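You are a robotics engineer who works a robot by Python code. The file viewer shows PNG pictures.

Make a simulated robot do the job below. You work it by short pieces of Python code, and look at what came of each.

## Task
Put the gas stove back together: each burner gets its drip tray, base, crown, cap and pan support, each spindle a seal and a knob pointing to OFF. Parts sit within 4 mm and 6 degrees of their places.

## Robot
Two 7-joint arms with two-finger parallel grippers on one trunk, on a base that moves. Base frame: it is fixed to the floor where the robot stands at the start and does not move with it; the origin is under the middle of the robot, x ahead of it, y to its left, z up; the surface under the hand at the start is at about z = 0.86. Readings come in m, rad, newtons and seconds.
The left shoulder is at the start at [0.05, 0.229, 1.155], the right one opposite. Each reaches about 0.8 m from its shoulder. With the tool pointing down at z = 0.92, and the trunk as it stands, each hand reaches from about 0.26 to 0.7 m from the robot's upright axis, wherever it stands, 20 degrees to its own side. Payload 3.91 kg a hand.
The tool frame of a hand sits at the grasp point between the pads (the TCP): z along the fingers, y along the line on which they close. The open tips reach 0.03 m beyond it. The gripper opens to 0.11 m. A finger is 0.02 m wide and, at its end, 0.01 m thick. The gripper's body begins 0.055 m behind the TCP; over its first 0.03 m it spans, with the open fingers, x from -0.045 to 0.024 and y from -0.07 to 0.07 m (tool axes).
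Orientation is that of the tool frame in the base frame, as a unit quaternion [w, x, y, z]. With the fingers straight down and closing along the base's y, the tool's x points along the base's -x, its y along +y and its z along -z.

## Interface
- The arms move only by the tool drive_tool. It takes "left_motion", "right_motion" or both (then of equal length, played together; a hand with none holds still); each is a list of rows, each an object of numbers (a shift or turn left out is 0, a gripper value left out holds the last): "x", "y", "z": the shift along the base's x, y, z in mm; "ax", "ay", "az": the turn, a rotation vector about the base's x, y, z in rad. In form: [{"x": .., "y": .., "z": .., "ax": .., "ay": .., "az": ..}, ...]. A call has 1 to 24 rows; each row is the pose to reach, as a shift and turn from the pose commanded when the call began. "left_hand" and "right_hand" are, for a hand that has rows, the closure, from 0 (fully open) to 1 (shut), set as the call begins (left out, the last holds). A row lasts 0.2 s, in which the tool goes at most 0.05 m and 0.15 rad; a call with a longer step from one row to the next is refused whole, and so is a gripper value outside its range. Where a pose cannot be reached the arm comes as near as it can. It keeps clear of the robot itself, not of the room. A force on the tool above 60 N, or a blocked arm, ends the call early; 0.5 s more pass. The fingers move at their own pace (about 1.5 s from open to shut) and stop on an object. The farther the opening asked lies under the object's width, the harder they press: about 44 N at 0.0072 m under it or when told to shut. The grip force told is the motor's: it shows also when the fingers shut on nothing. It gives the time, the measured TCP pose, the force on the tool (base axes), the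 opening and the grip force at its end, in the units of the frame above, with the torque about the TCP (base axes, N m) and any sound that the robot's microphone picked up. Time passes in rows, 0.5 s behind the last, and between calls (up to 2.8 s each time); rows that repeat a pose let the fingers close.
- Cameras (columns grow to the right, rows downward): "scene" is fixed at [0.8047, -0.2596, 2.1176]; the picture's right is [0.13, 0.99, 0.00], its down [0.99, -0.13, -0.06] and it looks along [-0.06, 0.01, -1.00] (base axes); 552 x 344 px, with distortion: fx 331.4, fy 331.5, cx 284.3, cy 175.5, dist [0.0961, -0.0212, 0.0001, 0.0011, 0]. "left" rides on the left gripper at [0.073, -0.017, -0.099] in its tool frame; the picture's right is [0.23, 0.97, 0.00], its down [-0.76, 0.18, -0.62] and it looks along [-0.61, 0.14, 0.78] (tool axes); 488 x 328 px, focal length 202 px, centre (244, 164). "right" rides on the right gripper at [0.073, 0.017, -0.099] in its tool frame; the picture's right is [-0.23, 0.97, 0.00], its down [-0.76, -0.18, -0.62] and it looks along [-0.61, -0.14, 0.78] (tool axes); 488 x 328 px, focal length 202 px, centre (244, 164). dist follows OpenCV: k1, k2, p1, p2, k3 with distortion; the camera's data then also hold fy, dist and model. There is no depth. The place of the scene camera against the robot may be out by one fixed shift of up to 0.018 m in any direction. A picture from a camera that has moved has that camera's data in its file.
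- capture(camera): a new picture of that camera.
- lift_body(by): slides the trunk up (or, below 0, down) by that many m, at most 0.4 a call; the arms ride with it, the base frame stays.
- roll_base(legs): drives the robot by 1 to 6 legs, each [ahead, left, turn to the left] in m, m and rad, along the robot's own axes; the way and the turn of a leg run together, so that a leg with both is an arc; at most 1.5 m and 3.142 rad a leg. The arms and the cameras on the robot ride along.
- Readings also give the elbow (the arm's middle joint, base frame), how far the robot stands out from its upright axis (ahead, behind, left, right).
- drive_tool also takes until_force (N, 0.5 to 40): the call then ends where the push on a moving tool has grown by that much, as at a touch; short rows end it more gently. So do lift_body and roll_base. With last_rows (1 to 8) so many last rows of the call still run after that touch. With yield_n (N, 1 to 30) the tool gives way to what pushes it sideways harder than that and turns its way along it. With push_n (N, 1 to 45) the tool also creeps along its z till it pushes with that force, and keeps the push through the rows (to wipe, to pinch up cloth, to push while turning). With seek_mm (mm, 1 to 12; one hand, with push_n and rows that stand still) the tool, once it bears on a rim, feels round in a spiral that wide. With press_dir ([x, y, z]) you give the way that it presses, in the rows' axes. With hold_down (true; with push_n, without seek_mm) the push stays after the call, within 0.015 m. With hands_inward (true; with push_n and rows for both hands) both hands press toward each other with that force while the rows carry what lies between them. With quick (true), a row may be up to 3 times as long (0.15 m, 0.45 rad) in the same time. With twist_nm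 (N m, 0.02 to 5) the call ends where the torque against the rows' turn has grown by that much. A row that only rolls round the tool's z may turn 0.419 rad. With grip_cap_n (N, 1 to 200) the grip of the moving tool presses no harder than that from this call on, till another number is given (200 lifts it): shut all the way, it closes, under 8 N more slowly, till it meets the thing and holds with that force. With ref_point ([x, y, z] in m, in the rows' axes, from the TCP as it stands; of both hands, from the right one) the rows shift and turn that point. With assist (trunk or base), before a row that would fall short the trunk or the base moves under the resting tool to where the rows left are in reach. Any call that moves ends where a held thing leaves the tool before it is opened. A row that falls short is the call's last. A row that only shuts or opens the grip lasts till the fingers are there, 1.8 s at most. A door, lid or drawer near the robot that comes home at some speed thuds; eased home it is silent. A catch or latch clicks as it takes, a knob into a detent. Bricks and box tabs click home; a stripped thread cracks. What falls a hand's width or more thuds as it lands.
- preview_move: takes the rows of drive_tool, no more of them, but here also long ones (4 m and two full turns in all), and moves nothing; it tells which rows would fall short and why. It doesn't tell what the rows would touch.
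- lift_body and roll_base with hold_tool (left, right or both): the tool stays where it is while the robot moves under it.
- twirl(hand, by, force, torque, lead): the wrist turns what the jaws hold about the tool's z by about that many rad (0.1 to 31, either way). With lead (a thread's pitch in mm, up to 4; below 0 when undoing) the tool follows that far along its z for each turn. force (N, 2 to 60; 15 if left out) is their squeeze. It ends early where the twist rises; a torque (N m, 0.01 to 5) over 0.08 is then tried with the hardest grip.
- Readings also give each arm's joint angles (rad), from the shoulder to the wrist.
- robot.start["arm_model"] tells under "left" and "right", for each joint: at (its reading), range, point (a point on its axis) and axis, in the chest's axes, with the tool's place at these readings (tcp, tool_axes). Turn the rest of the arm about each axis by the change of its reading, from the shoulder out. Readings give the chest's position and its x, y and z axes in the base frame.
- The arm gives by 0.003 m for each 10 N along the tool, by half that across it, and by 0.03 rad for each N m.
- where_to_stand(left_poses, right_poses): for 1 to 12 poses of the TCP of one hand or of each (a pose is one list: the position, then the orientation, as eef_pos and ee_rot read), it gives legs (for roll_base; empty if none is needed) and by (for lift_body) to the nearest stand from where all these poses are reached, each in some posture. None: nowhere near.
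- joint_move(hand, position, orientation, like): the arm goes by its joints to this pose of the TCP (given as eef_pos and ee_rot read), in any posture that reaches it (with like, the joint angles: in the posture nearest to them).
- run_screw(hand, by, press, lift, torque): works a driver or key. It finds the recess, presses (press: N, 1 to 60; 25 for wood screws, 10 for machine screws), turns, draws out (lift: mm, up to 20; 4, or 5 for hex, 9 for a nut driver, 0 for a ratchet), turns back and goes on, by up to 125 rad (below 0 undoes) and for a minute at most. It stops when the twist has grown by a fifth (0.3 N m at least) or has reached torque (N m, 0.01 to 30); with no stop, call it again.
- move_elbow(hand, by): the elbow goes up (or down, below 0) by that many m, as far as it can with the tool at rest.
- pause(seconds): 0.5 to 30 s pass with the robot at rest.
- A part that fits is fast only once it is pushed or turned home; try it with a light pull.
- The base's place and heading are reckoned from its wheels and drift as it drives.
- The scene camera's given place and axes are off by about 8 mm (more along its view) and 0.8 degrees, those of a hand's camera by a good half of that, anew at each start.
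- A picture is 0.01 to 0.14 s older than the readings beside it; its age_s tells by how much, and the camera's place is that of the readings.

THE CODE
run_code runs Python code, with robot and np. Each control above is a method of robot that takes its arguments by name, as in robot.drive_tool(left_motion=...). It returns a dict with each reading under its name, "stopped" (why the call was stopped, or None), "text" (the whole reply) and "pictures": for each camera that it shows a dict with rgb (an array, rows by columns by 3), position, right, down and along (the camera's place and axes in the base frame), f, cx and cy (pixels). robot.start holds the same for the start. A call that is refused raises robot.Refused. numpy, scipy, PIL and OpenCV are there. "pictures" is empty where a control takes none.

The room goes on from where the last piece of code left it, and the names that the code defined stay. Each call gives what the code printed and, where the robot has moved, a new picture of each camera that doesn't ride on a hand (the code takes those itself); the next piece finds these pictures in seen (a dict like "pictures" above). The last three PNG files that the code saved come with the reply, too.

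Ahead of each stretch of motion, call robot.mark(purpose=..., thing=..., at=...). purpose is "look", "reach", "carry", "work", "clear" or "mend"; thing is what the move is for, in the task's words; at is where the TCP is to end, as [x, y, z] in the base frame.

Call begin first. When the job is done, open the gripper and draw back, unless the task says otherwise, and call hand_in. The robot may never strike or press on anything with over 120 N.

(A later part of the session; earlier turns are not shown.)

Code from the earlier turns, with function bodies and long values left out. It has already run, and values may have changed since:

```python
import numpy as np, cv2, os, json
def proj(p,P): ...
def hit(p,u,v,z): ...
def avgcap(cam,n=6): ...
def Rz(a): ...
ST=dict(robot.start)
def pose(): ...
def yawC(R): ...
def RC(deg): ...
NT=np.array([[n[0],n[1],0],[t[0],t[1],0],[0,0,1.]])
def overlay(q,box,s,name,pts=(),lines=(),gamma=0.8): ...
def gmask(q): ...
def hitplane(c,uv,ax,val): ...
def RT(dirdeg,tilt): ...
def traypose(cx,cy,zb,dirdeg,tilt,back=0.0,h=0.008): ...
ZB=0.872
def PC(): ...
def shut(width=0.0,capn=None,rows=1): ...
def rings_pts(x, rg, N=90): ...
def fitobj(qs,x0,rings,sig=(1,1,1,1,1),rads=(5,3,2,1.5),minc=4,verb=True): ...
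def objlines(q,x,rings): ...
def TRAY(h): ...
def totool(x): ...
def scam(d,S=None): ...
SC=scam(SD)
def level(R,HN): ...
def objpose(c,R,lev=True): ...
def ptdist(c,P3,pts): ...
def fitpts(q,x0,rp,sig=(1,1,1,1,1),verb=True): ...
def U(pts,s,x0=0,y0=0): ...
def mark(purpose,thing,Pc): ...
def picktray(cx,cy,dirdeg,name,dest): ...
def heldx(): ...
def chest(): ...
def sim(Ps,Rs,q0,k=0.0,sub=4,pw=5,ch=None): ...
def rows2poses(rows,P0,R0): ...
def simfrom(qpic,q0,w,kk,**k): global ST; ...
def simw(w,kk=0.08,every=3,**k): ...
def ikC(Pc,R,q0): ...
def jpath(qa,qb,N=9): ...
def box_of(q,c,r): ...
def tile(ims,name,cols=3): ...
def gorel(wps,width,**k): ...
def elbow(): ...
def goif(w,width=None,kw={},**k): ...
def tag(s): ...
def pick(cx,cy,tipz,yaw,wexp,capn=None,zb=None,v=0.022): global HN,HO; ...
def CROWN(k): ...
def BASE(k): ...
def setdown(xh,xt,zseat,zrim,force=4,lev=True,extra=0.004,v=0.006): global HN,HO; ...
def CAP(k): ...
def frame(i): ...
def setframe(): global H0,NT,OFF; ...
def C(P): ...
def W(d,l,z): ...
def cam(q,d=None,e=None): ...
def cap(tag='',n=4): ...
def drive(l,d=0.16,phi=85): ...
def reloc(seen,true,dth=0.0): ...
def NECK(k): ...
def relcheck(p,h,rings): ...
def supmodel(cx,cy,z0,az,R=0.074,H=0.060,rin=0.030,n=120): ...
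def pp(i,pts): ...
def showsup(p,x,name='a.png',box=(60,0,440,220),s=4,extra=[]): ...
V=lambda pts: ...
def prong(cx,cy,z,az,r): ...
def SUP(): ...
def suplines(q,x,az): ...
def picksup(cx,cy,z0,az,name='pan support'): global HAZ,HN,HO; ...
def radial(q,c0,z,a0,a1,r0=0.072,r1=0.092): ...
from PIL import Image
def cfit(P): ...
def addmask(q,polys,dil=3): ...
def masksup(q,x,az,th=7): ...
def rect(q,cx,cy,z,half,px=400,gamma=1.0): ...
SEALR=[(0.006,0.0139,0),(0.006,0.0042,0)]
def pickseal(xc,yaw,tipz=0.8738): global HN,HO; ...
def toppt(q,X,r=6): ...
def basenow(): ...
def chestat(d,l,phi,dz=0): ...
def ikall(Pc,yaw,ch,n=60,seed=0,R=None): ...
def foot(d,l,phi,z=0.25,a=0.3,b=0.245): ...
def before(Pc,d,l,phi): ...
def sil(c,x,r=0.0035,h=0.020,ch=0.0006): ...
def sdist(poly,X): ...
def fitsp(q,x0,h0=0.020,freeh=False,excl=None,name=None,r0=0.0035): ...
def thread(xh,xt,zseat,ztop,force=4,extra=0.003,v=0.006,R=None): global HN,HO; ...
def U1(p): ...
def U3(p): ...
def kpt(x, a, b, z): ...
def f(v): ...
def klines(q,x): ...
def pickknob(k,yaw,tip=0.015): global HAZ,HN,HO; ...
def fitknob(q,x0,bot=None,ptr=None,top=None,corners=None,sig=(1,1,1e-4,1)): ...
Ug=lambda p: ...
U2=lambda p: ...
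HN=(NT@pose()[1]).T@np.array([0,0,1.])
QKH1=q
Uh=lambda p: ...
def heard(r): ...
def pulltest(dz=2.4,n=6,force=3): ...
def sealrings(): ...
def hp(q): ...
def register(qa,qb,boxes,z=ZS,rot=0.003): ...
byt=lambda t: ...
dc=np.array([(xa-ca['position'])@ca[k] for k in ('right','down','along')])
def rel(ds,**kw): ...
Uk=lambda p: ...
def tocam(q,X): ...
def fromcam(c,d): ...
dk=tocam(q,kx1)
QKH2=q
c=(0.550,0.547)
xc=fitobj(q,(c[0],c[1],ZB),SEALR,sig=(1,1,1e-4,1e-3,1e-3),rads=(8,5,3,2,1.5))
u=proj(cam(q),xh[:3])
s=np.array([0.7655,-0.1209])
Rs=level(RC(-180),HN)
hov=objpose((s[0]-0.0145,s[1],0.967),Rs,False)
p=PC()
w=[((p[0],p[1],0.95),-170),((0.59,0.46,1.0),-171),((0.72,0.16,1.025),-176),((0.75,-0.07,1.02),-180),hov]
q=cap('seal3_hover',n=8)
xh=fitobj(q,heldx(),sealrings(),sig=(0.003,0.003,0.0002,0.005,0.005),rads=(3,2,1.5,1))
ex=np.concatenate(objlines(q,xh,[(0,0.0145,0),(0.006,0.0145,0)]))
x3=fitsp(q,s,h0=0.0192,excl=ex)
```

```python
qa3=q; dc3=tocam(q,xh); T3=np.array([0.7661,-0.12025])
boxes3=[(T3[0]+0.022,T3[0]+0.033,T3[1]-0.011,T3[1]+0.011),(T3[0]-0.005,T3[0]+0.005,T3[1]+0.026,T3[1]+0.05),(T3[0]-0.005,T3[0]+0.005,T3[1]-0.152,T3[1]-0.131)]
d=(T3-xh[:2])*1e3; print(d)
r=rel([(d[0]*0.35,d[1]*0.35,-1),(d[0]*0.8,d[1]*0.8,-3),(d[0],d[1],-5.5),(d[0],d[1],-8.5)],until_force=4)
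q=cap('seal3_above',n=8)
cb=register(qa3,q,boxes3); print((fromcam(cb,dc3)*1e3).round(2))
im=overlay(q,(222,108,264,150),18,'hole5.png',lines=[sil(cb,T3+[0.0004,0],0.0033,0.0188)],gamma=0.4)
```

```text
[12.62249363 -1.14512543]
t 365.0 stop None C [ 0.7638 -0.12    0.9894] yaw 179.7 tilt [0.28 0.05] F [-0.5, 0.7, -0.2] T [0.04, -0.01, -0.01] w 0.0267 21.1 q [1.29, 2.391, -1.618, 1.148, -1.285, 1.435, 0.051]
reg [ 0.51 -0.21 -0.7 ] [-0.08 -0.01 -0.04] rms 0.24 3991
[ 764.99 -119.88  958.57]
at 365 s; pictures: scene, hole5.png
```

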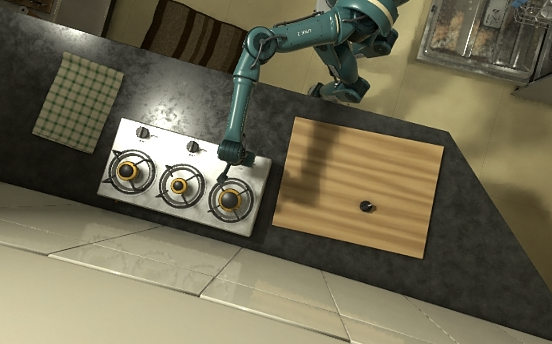

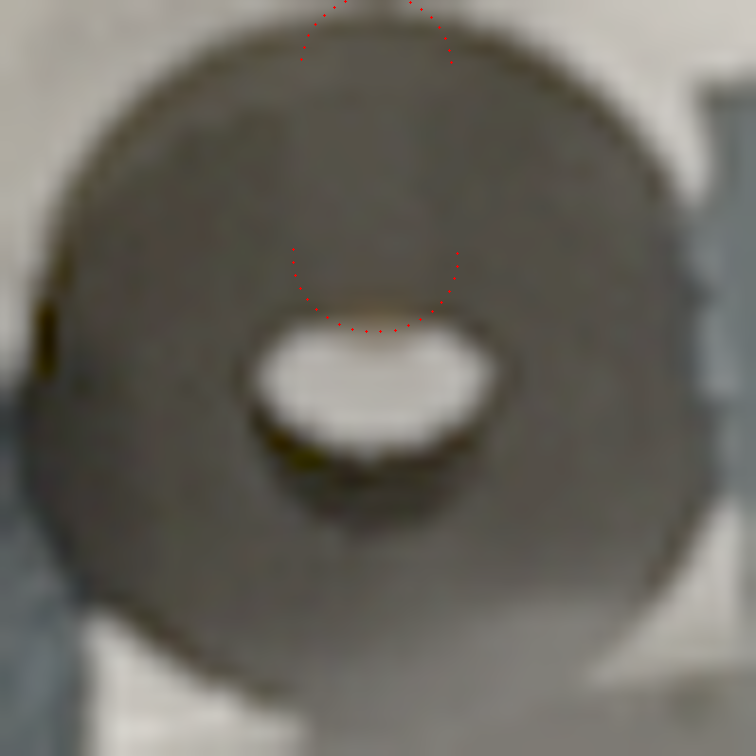

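```python
a,b=0.8,-0.3
r=rel([(a,b,-0.8),(a,b,-2.5),(a,b,-5.5),(a,b,-10),(a,b,-15),(a,b,-20),(a,b,-24),(a,b,-26)],until_force=5)
q=cap('seal3_down',n=8)
cb=register(qa3,q,boxes3); print((fromcam(cb,dc3)*1e3).round(2))
im=overlay(q,(195,80,295,165),10,'seal3_down.png',gamma=0.6)
```

```text
t 367.4 stop stopped in row 8 (right hand): the force on the tool changed by as much as was asked; the commanded pose now lies on the row's line, as far along as the tool got C [ 0.765  -0.1202  0.9666] yaw 179.7 tilt [ 0.3  -0.06] F [0.2, -0.3, 3.3] T [-0.05, 0.08, 0.02] w 0.0267 21.8 q [1.325, 2.375, -1.681, 1.141, -1.293, 1.389, 0.051]
reg [ 0.37  0.13 -0.08] [-0.03 -0.   -0.09] rms 0.37 2959
[ 766.51 -120.21  936.29]
at 367 s; pictures: scene, seal3_down.png
```

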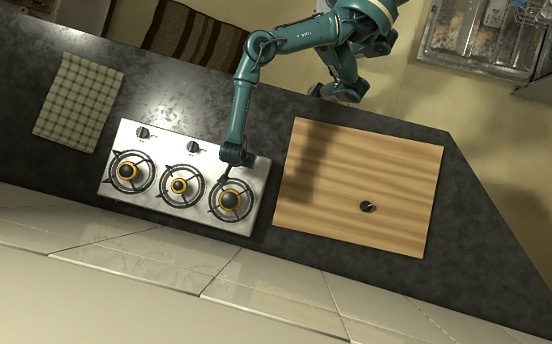

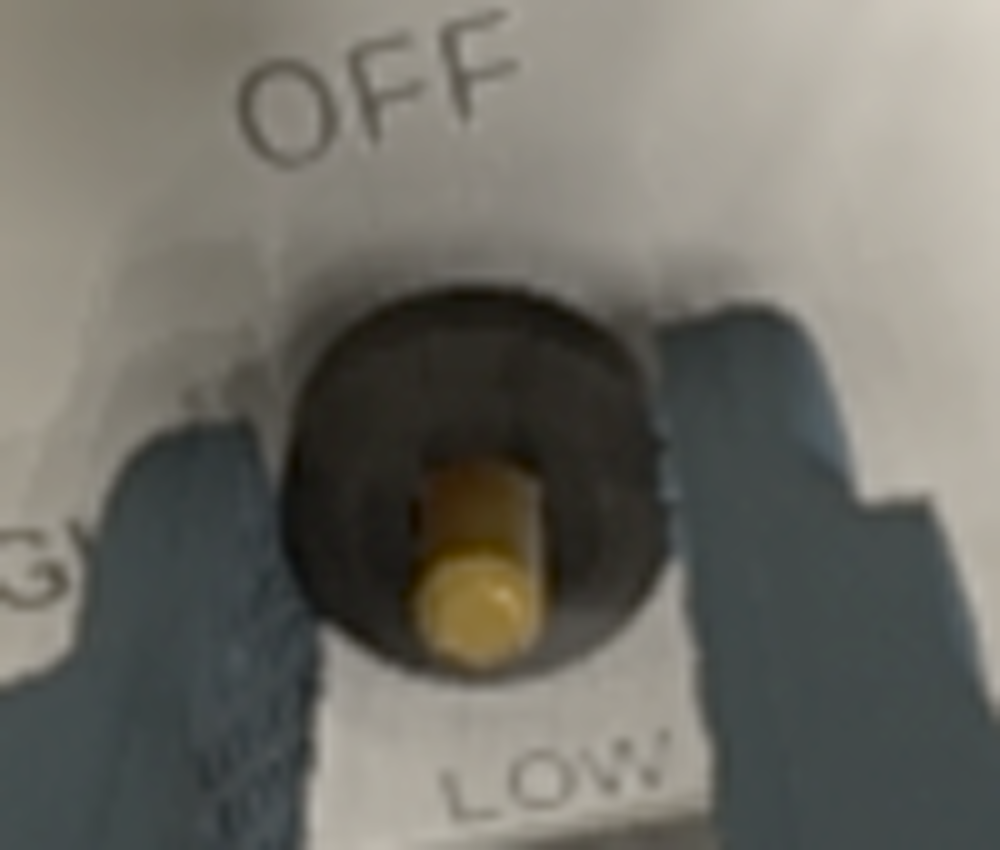

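```python
p=PC(); tgt=np.array([p[0],p[1],1.006])
mark('clear','seal',tgt)
r=gorel([(tgt,-180)],0.037,v=0.03); heard(r)
q=cap('seal3_rel')
im1=overlay(q,(195,70,295,155),8,'seal3_rel.png',gamma=0.6)
c=(0.8075,0.356); y3=-50.2
mark('reach','knob',(c[0],c[1],0.917))
w=[((0.768,-0.04,1.025),-160),((0.785,0.16,1.02),-105),((c[0]-0.002,c[1]-0.02,0.985),-56),((c[0],c[1],0.96),y3)]
o=simw(w,every=3,v=0.044)
r=goif(w,width=0.028,v=0.044)
q=cap('knob3_pre',n=8); QK3b=q
im=overlay(q,(200,60,290,145),10,'knob3_prez.png',gamma=0.5)
```

```text
t 369.1 stop None C [ 0.7652 -0.1218  1.0056] yaw -180.0 tilt [-0.22  0.19] F [-0.2, -0.2, 0.5] T [0.02, 0.01, -0.03] w 0.0366 0.1 q [1.251, 2.379, -1.588, 1.107, -1.255, 1.468, 0.017]
[[ 1.24  2.38 -1.58  1.14 -1.25  1.47  0.01  0.47 -0.11  1.22  0.  ]
 [ 1.17  2.35 -1.45  1.33 -1.26  1.48 -0.11  0.48 -0.1   1.24  0.  ]
 [ 1.14  2.24 -1.35  1.42 -1.29  1.48 -0.29  0.51 -0.08  1.23  0.  ]
 [ 1.09  2.07 -1.23  1.42 -1.33  1.51 -0.51  0.54 -0.04  1.22  0.  ]
 [ 1.04  1.86 -1.1   1.35 -1.42  1.56 -0.76  0.58  0.01  1.2   0.  ]
 [ 1.04  1.59 -0.96  1.19 -1.59  1.65 -1.09  0.6   0.08  1.16  0.  ]
 [ 1.08  1.39 -0.96  1.02 -1.71  1.64 -1.36  0.61  0.13  1.13  0.  ]
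 [ 1.08  1.39 -0.96  1.02 -1.71  1.64 -1.36  0.61  0.13  1.13  0.  ]]
rows 19 min elbow z 1.132 max err 0.0001 max dq 0.13
rows 19 min elbow z 1.132 max err 0.0001 max dq 0.13
19 rows: every row is in reach
t 373.3 stop None C [0.8073 0.3559 0.9613] yaw -50.1 tilt [0.25 0.07] F [-0.3, 0.3, 0.6] T [0.01, 0.03, 0.03] w 0.0279 0.1 q [1.133, 1.4, -1.031, 1.026, -1.693, 1.625, -1.351]
at 373 s; pictures: scene, seal3_rel.png, knob3_prez.png
```

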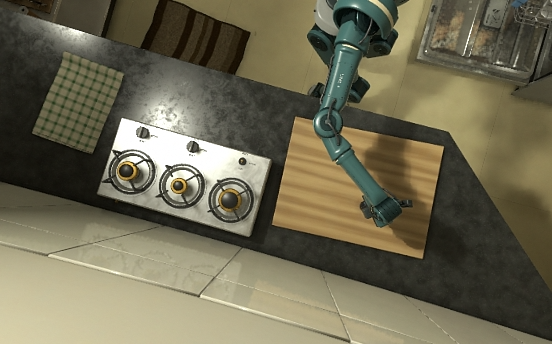

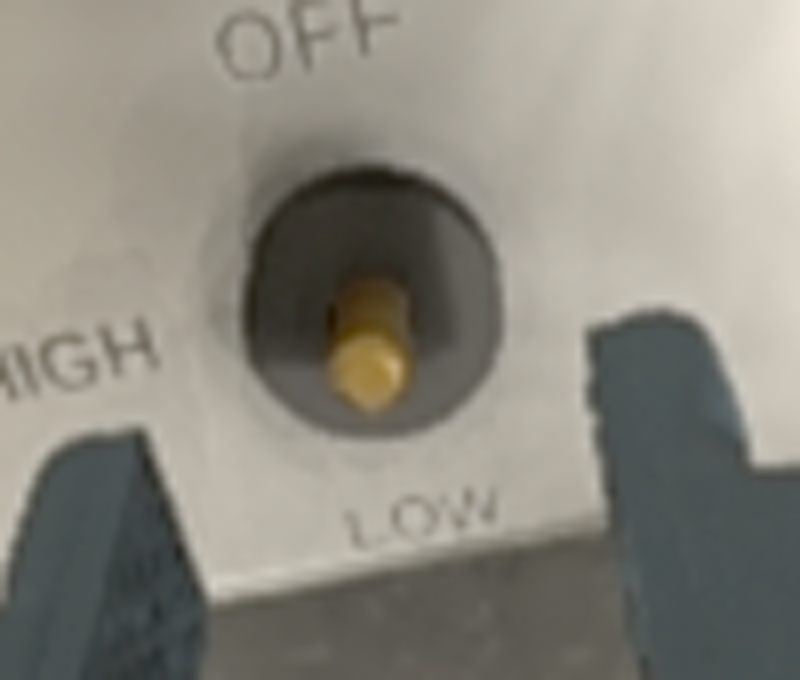

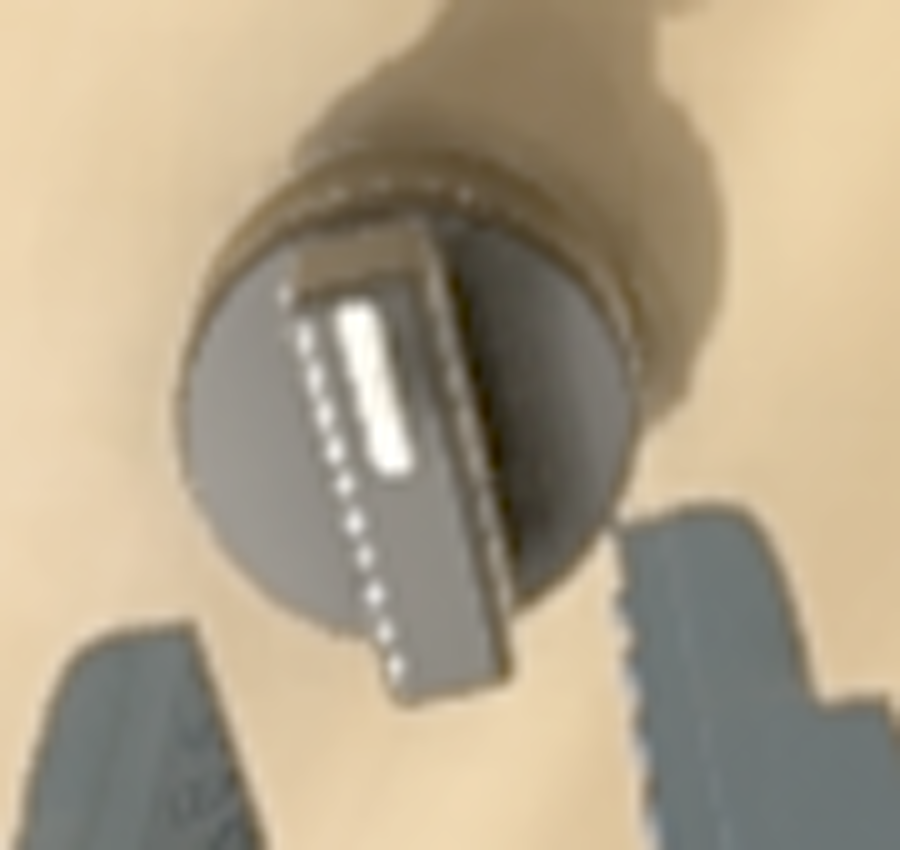

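```python
k3=fitknob(q,np.r_[c[0],c[1],ZB,np.radians(129.8)],bot=Uk([(215,250),(280,185),(400,148),(500,168),(570,215)]),top=Uk([(175,420),(200,520),(270,605),(345,637),(560,580),(620,500),(643,400)]),ptr=Uk([(353,302),(393,476)]),corners=[((-1,1),Uk([(397,708)])[0]),((-1,-1),Uk([(513,683)])[0])])
pickknob(k3,np.degrees(k3[3])-180)
q=cap('knob3_grip',n=8); QKG3=q
im=overlay(q,(190,75,300,185),9,'knob3_grip.png',gamma=0.5)
```

```text
knob [805.8 354.6 872. ] az 130.0 res [ 0.1  0.1  0.1  0.1 -0.   0.4  0.2 -0.4 -0.2  0.7  0.5 -0.3 -0.1  0.6  0.2 -0.3 -0.2 -0.2 -0.2 -0.2]
t 375.5 stop None C [0.8062 0.3547 0.9158] yaw -50.4 tilt [-0.31  0.2 ] F [0.8, 0.1, 2.5] T [0.02, -0.07, -0.01] w 0.0276 0.4 q [1.035, 1.389, -1.061, 1.011, -1.637, 1.51, -1.353]
t 376.0 stop None C [0.8059 0.3551 0.9176] yaw -50.2 tilt [-0.22  0.54] F [-0.5, -0.2, 3.2] T [-0.03, -0.03, 0.01] w 0.0106 43.9 q [1.031, 1.393, -1.059, 1.014, -1.628, 1.503, -1.354]
object in tool frame [-0.7 -0.5 45.6]
at 376 s; pictures: scene, knob3_grip.png
```

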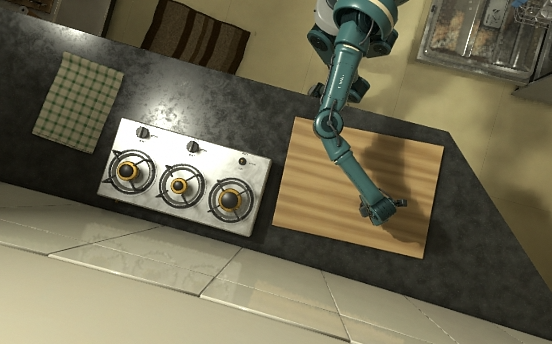

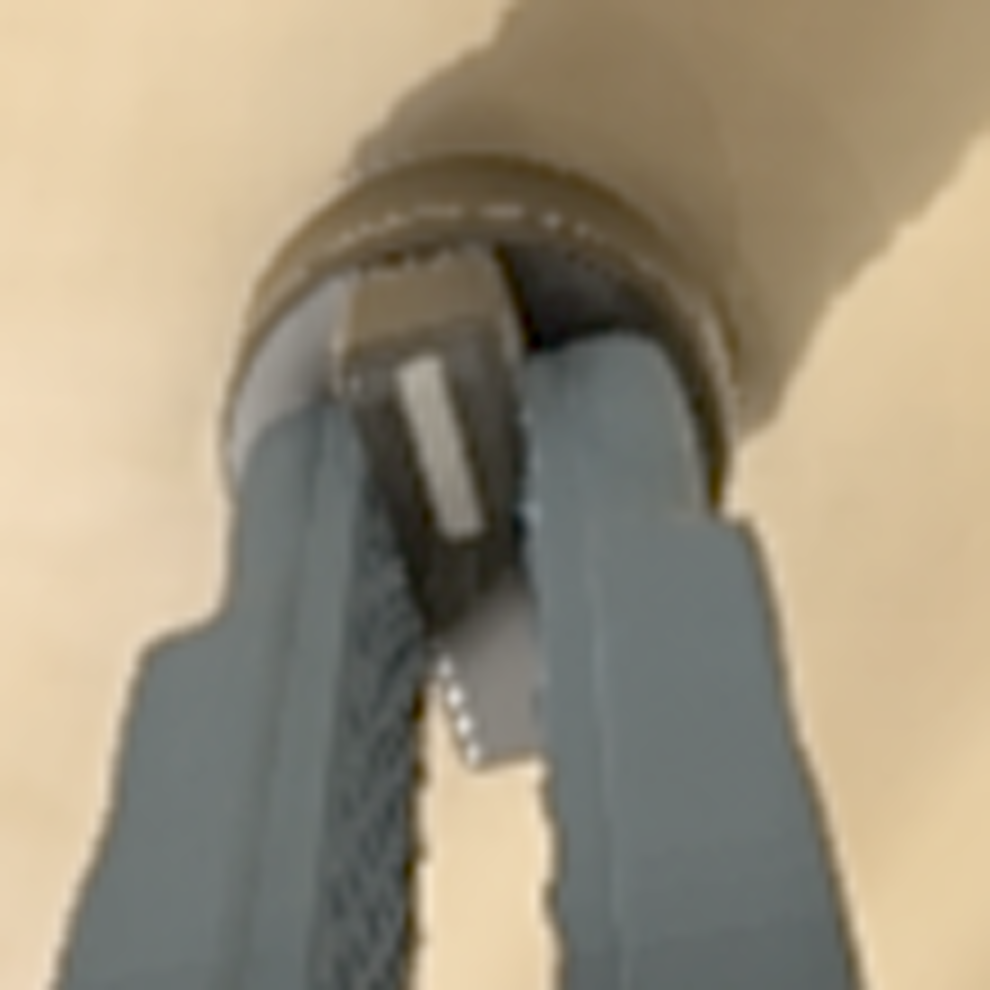

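```python
h=heldx(); kx=np.r_[h[:3],np.radians(yawC(pose()[1])+180)]
kw_=dict(bot=Ug([(255,300),(300,228),(380,172),(480,152),(580,175),(660,228)]),ptr=Ug([(418,361),(466,538)]),corners=[((-1,1),Ug([(473,772)])[0])])
kx1=fitknob(q,kx+[0,0,0.001,0],sig=(1,1,0.0007,1),**kw_); kx2=fitknob(q,kx,sig=(1,1,0.01,1),**kw_)
dk2=dk.copy(); dk=tocam(q,kx1); print((dk*1e3).round(1),(totool(np.r_[kx1[:3],0,0])[0]*1e3).round(1))
HO=totool(np.r_[kx1[:3],0,0])[0]; HO[1]=0
daz=np.degrees(kx1[3])-(yawC(pose()[1])+180); print('pointer against tool',daz)
s=np.array([0.7665,-0.1205]); YK=-180.4
Rk=level(RC(YK),HN)
hov=objpose((s[0]-0.023,s[1],0.970),Rk,False)
mark('carry','knob',(s[0],s[1],0.987))
p=PC()
w=[((p[0],p[1],0.965),-52),((0.79,0.28,1.015),-75),((0.76,0.10,1.04),-128),((0.745,-0.06,1.04),-174),hov]
o=simw(w,every=3,v=0.044)
r=goif(w,v=0.044)
q=cap('knob3_hover',n=8); QKH3=q
kx=np.r_[fromcam(cam(q),dk),np.radians(yawC(pose()[1])+180)]; print(kx)
im=overlay(q,(208,55,283,140),12,'knob3_hoverz.png',lines=klines(q,kx),gamma=0.55)
```

```text
knob [806.2 354.9 873.2] az 131.0 res [ 0.6  0.  -0.4 -0.4  0.   0.2 -0.1  0.1  0.3 -0.4 -0.  -0. ]
knob [806.2 354.9 873.3] az 131.0 res [ 0.6  0.1 -0.4 -0.4  0.   0.3 -0.1  0.1  0.4 -0.4 -0.   0. ]
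[ -0.3 -33.6 155.1] [-0.7  0.  44.4]
pointer against tool 1.213160245428213
[[ 1.05  1.4  -1.05  1.02 -1.64  1.53 -1.34  0.61  0.13  1.13  0.  ]
 [ 1.11  1.62 -1.02  1.23 -1.58  1.66 -1.01  0.6   0.07  1.17  0.  ]
 [ 1.09  1.88 -1.1   1.4  -1.44  1.6  -0.66  0.57  0.01  1.2   0.  ]
 [ 1.11  2.1  -1.21  1.5  -1.34  1.54 -0.39  0.53 -0.05  1.23  0.  ]
 [ 1.12  2.28 -1.31  1.51 -1.28  1.51 -0.16  0.49 -0.08  1.24  0.  ]
 [ 1.14  2.41 -1.41  1.45 -1.24  1.48  0.03  0.46 -0.1   1.25  0.  ]
 [ 1.2   2.47 -1.57  1.27 -1.23  1.43  0.07  0.44 -0.12  1.24  0.  ]
 [ 1.21  2.47 -1.59  1.24 -1.22  1.43  0.06  0.44 -0.12  1.24  0.  ]]
rows 20 min elbow z 1.132 max err 0.0001 max dq 0.14
rows 20 min elbow z 1.132 max err 0.0001 max dq 0.14
20 rows: every row is in reach
t 380.6 stop None C [ 0.7413 -0.1209  1.0105] yaw 179.7 tilt [0.73 0.14] F [-0.5, -0.5, 0.9] T [0.0, 0.0, 0.01] w 0.0106 43.7 q [1.283, 2.478, -1.559, 1.257, -1.304, 1.475, 0.086]
[ 0.74081624 -0.12136058  0.96529311  6.27760305]
at 381 s; pictures: scene, knob3_hoverz.png
```

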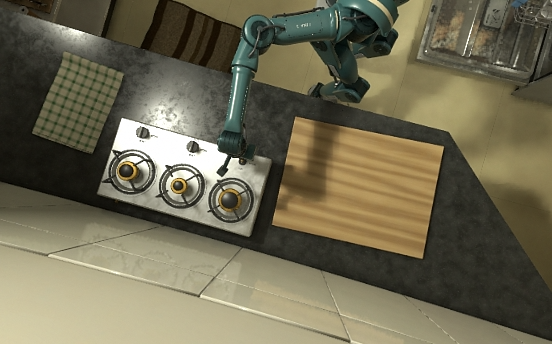

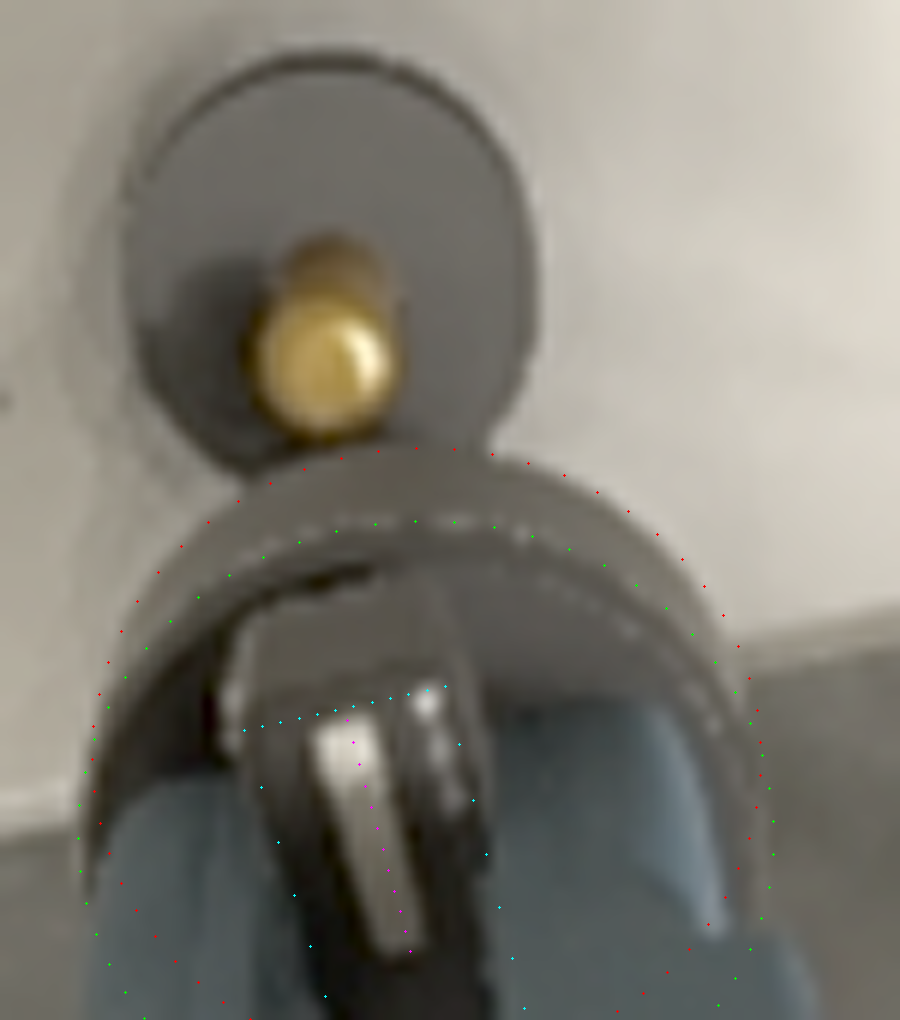

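```python
kx1=fitknob(q,kx,sig=(1,1,0.0002,0.02),bot=Uh([(120,625),(170,550),(240,488),(420,446),(520,462),(620,510),(700,590),(738,665)]),ptr=Uh([(341,719),(403,954)]))
dk=tocam(q,kx1)
u=Uh([(324,363)])[0]; sp=hit(cam(q),u[0],u[1],0.955); print('direct: delta',((sp-kx1[:3])*1e3).round(2))
cb=register(qa3,q,boxes3); kb=fromcam(cb,dk); tp=hit(cb,u[0],u[1],0.955); print('registered knob',(kb*1e3).round(2),'tip',(tp*1e3).round(2))
d=((sp-kx1[:3])+(tp-kb))/2; print(d*1e3)
h=thread(np.r_[kx1[:3],heldx()[3:]],(kx1[0]+d[0],kx1[1]+d[1]),0.942,0.955,force=5,v=0.005); print(ST.pop('heard',None))
q=cap('knob3_down',n=8)
cb=register(qa3,q,boxes3); print('registered knob',(fromcam(cb,dk)*1e3).round(2))
im=overlay(q,(180,55,310,175),7,'knob3_down.png',gamma=0.6)
```

```text
knob [ 741.  -121.   965.3] az 359.5 res [ 0.3  0.  -0.5 -0.1  0.   0.   0.   0.1 -0.1 -0.  -0.  -0.3]
direct: delta [ 23.78   0.3  -10.31]
reg [1.77 0.5  0.12] [ 0.02  0.01 -0.03] rms 0.22 4532
registered knob [ 742.71 -120.37  965.45] tip [ 766.45 -120.06  955.  ]
[ 23.75911876   0.30596749 -10.37920706]
t 383.0 stop stopped in row 10 (right hand): the force on the tool changed by as much as was asked; the commanded pose now lies on the row's line, as far along as the tool got C [ 0.766 -0.12   1.   ] yaw 179.7 tilt [ 0.19 -0.08] F [0.5, 0.1, 0.8] T [0.02, -0.01, -0.04] w 0.0106 43.5 q [1.288, 2.377, -1.585, 1.115, -1.297, 1.473, 0.04]
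part at [ 765.2 -120.2  954.8] seat 942.0 tilt [-0.1  0.3]
None
reg [ 0.8  -0.01 -0.76] [0.06 0.02 0.04] rms 0.39 4411
registered knob [ 766.71 -119.62  954.55]
at 383 s; pictures: scene, knob3_down.png
```

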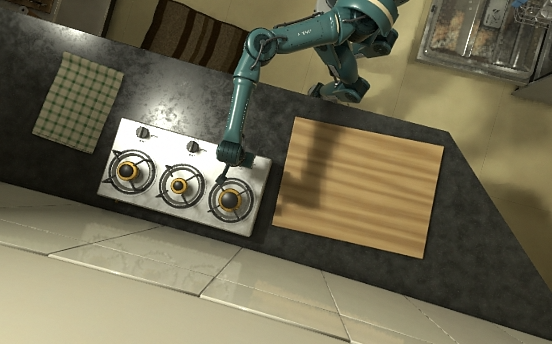

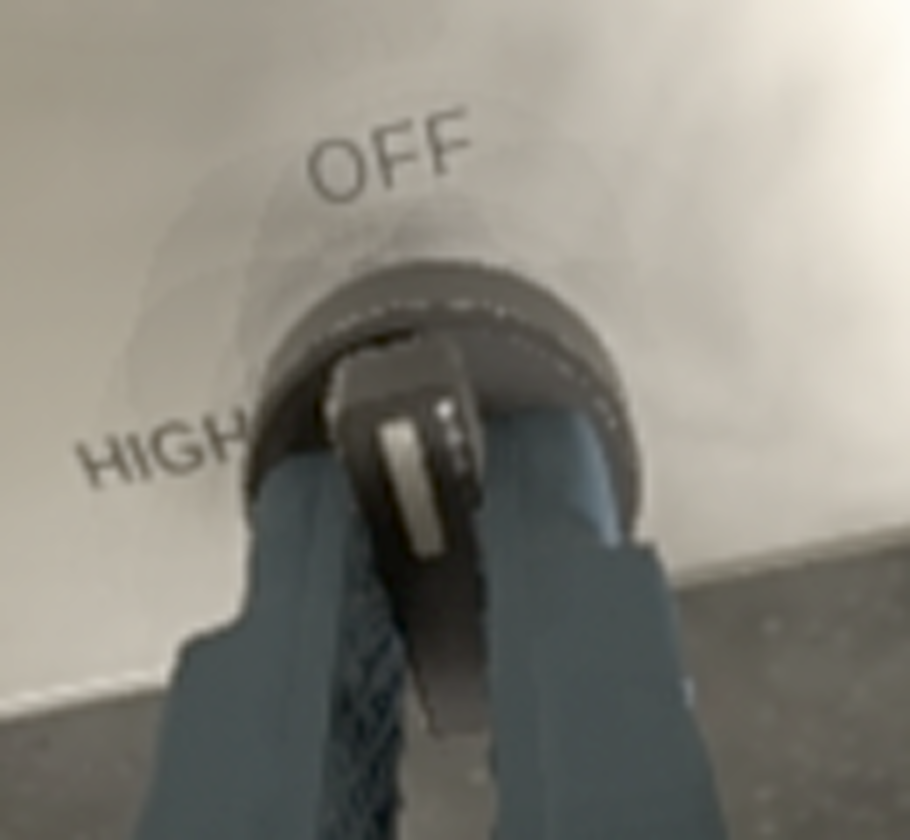

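```python
def bx(s): return [(s[0]+0.022,s[0]+0.033,s[1]-0.011,s[1]+0.011),(s[0]-0.005,s[0]+0.005,s[1]+0.030,s[1]+0.05)]
def finalrel(qh,qd,kX,utip,s):
    d_=tocam(qh,kX); tp=hit(cam(qh),utip[0],utip[1],0.955)
    cb=register(qh,qd,bx(s),rot=0.002); k=fromcam(cb,d_); print('knob - tip',((k-tp)*1e3).round(2))
finalrel(QKH1,byt('knob1_down'),np.array([0.7358,-0.4833,0.9708]),Uh([(329,373)])[0],(0.7586,-0.4829))
finalrel(QKH2,byt('knob2_down'),fromcam(cam(QKH2),dk2),Uh([(347,383)])[0],(0.7623,-0.3021))
finalrel(QKH3,byt('knob3_down'),kx1[:3],Uh([(324,363)])[0],(0.7648,-0.1207))
print(NT@np.array(ST['right_force']),NT@np.array(ST['right_torque']))
```

```text
reg [-1.24 -0.69  0.65] [0. 0. 0.] rms 0.27 2584
knob - tip [ -1.07   0.7  -10.36]
reg [0.01 0.97 0.62] [-0.    0.   -0.04] rms 0.27 2894
knob - tip [ -1.59   0.43 -11.29]
reg [-0.97 -0.43 -0.81] [0.01 0.   0.05] rms 0.36 2868
knob - tip [ 0.25  0.48 -0.54]
[0.42299043 0.28474392 0.8       ] [ 0.02230816 -0.00153168 -0.04      ]
at 383 s; pictures: none, as the robot has not moved
```

```python
mark('mend','knob',(0.7645,-0.120,0.988))
a,b=-1.5,0.0
r=rel([(a*0.6,b,0.8),(a,b,0.6),(a,b,-1.2),(a,b,-4),(a,b,-8),(a,b,-12),(a,b,-15.5)],until_force=5)
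print(heldx())
q=cap('knob3_down2',n=8)
finalrel(QKH3,q,kx1[:3],Uh([(324,363)])[0],(0.7648,-0.1207))
im=overlay(q,(180,55,310,175),7,'knob3_down2.png',gamma=0.6)
```

```text
t 385.2 stop stopped in row 7 (right hand): the force on the tool changed by as much as was asked; the commanded pose now lies on the row's line, as far along as the tool got C [ 0.7649 -0.1205  0.9893] yaw 179.7 tilt [0.05 0.01] F [-4.7, 0.7, -0.6] T [-0.07, -0.23, 0.05] w 0.0106 44.1 q [1.306, 2.381, -1.616, 1.129, -1.299, 1.449, 0.045]
['heard: snap']
[ 0.76398375 -0.12066354  0.94411844 -0.00065046  0.00799241]
reg [-1.19 -0.47 -0.56] [0.01 0.   0.05] rms 0.29 2797
knob - tip [ -1.79   0.31 -11.54]
at 385 s; pictures: scene, knob3_down2.png
```

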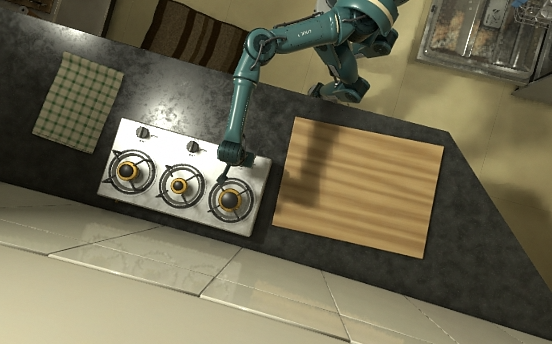

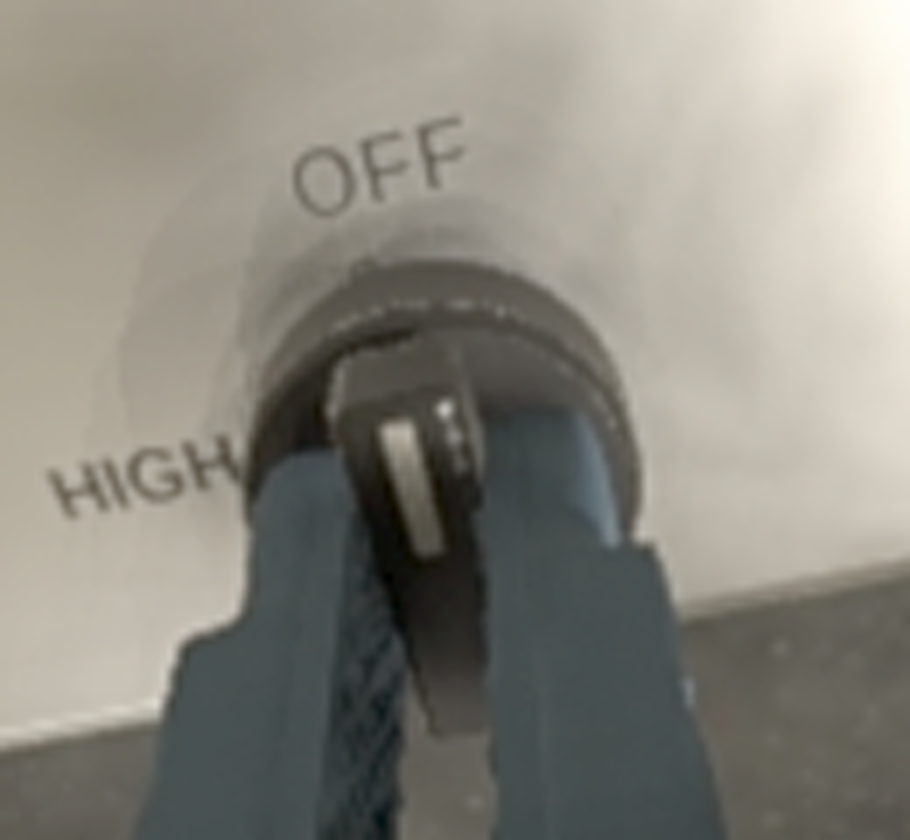

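```python
mark('work','knob',PC()+[0,0,0.001])
p0=PC(); r=pulltest()
assert r['stopped'] and PC()[2]-p0[2]<0.0015
p=PC(); tgt=np.array([p[0]-0.003,p[1],1.035])
mark('clear','knob',tgt)
r=gorel([((p[0],p[1],1.012),-180.4),(tgt,-180.4)],0.028,v=0.03); heard(r)
q=cap('knob3_rel',n=8); QKR3=q
im=rect(q,0.7645,-0.1205,0.9425+0.027,0.04,px=600,gamma=0.7).copy(); cv2.drawMarker(im,(300,300),(255,0,0),cv2.MARKER_CROSS,600,1); Image.fromarray(im).save('knob3_rect.png')
im=overlay(q,(0,0,488,328),2,'knob3_full.png')
```

```text
t 386.3 stop stopped in row 3 (right hand): the force on the tool changed by as much as was asked; the commanded pose now lies on the row's line, as far along as the tool got C [ 0.7649 -0.1205  0.9893] yaw 179.7 tilt [ 0.19 -0.08] F [-2.7, 1.4, -0.5] T [0.03, 0.06, -0.01] w 0.0106 43.7 q [1.304, 2.381, -1.616, 1.131, -1.299, 1.449, 0.045]
rose [0. 0. 0.]
t 388.3 stop None C [ 0.7645 -0.1207  1.0354] yaw 179.7 tilt [-0.02  0.35] F [0.2, 0.1, 0.7] T [0.0, 0.01, 0.04] w 0.0277 0.1 q [1.218, 2.398, -1.506, 1.105, -1.255, 1.531, 0.026]
at 388 s; pictures: scene, knob3_rect.png, knob3_full.png
```

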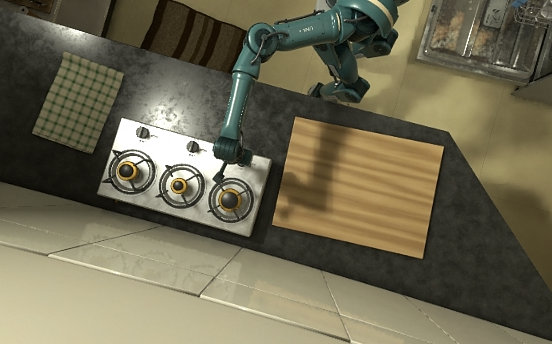

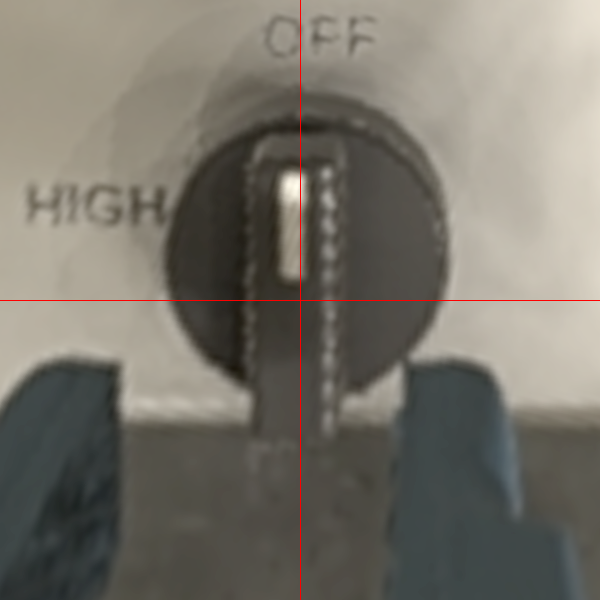

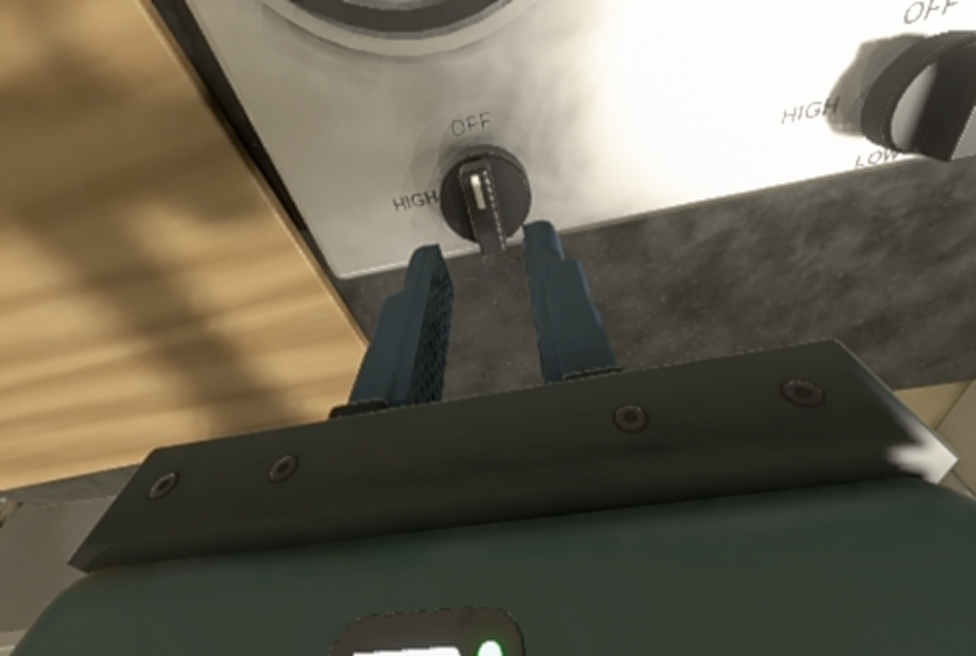

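```python
tgt=(0.70,0.13,1.10)
mark('clear','gas stove',tgt)
w=[((0.755,-0.07,1.075),-180),(tgt,-180)]
r=goif(w,width=0.11)
sc=avgcap('scene'); S_=dict(SC); S_['rgb']=sc['rgb'] if isinstance(sc,dict) else sc
def rectS(q,n0,n1,t0,t1,z,s=1600):
    N_,T_=np.meshgrid(np.arange(n1,n0,-1/s),np.arange(t1,t0,-1/s),indexing='ij')
    uv=proj(q,np.c_[N_.ravel(),T_.ravel(),np.full(N_.size,z)]).reshape(*N_.shape,2).astype(np.float32)
    return cv2.remap(q['rgb'],uv[...,0],uv[...,1],cv2.INTER_LANCZOS4)
Image.fromarray(rectS(S_,0.69,1.04,-0.62,0.02,0.96)).save('final_stove.png')
a=robot.start['pictures']['scene']['rgb']; b=S_['rgb']
Image.fromarray(cv2.resize(np.vstack([a,b]),None,fx=1.6,fy=1.6,interpolation=cv2.INTER_CUBIC)).save('start_end.png')
```

```text
rows 9 min elbow z 1.236 max err 0.0002 max dq 0.12
9 rows: every row is in reach
t 390.3 stop None C [0.6979 0.1314 1.0978] yaw 179.7 tilt [0.39 0.07] F [-0.3, -0.7, -0.6] T [0.0, 0.02, 0.02] w 0.11 0.2 q [0.948, 2.368, -1.044, 1.756, -1.14, 1.545, 0.817]
at 390 s; pictures: scene, final_stove.png, start_end.png
```

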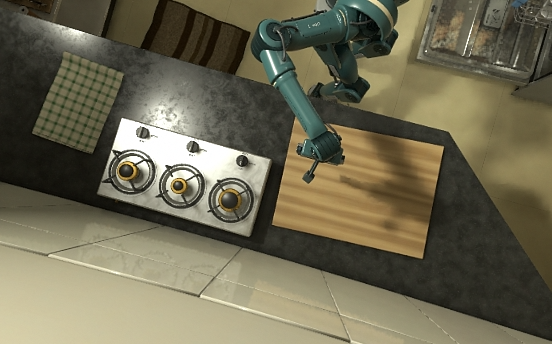

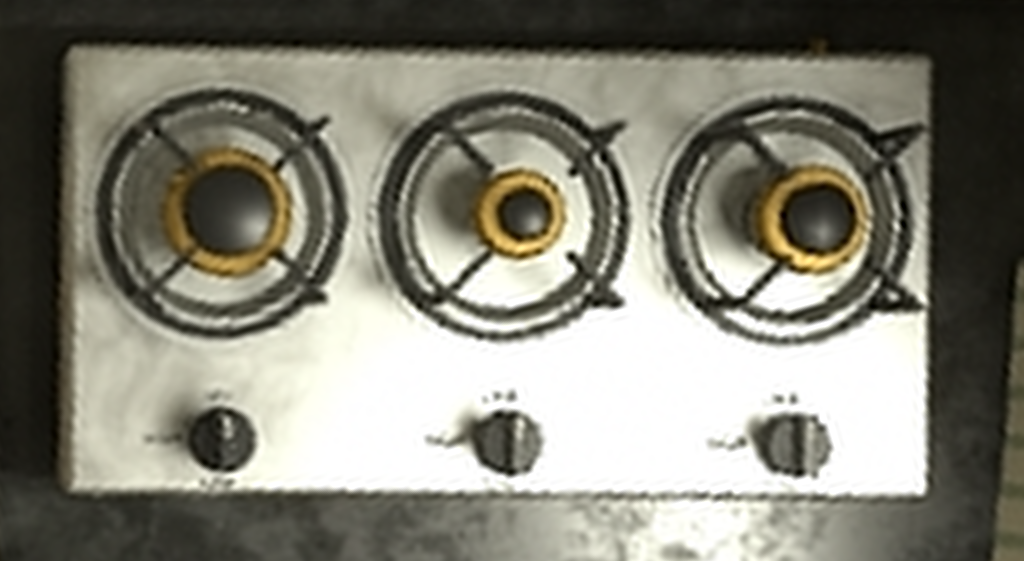

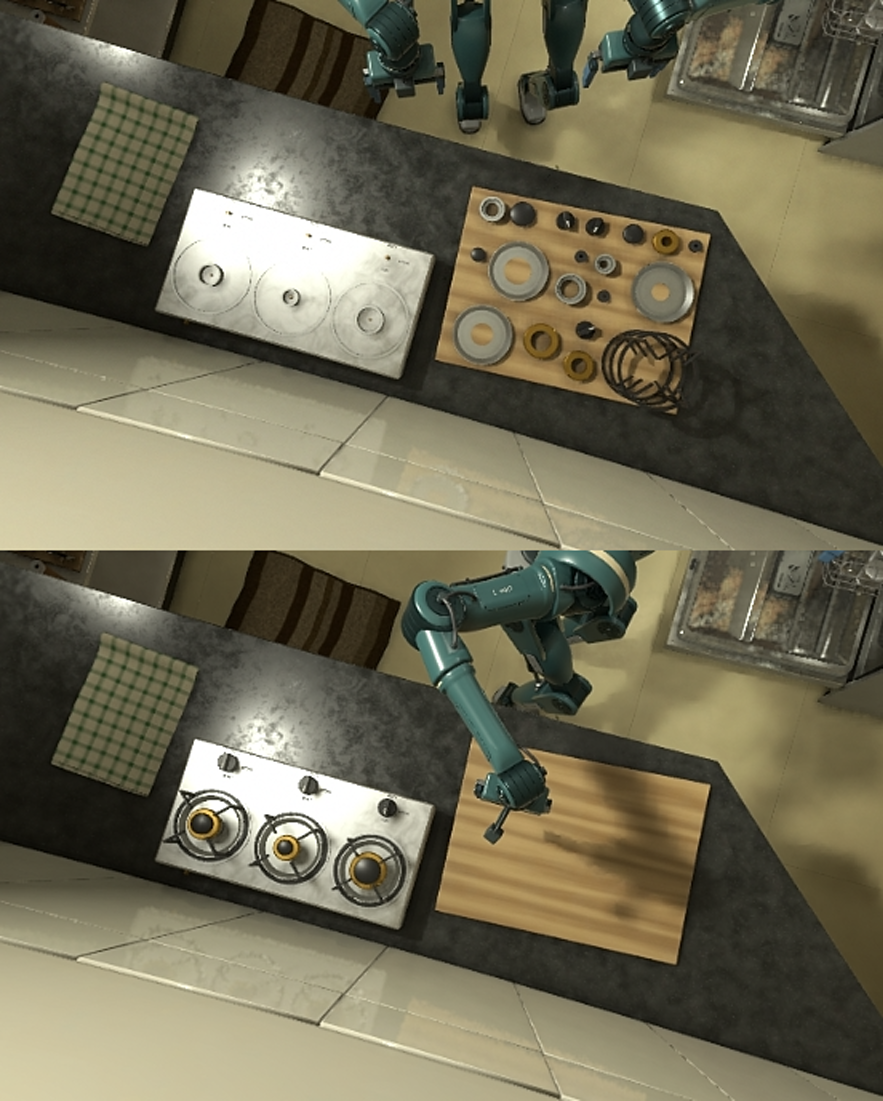

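Request:
hand_in()

```text
Handed in.
```

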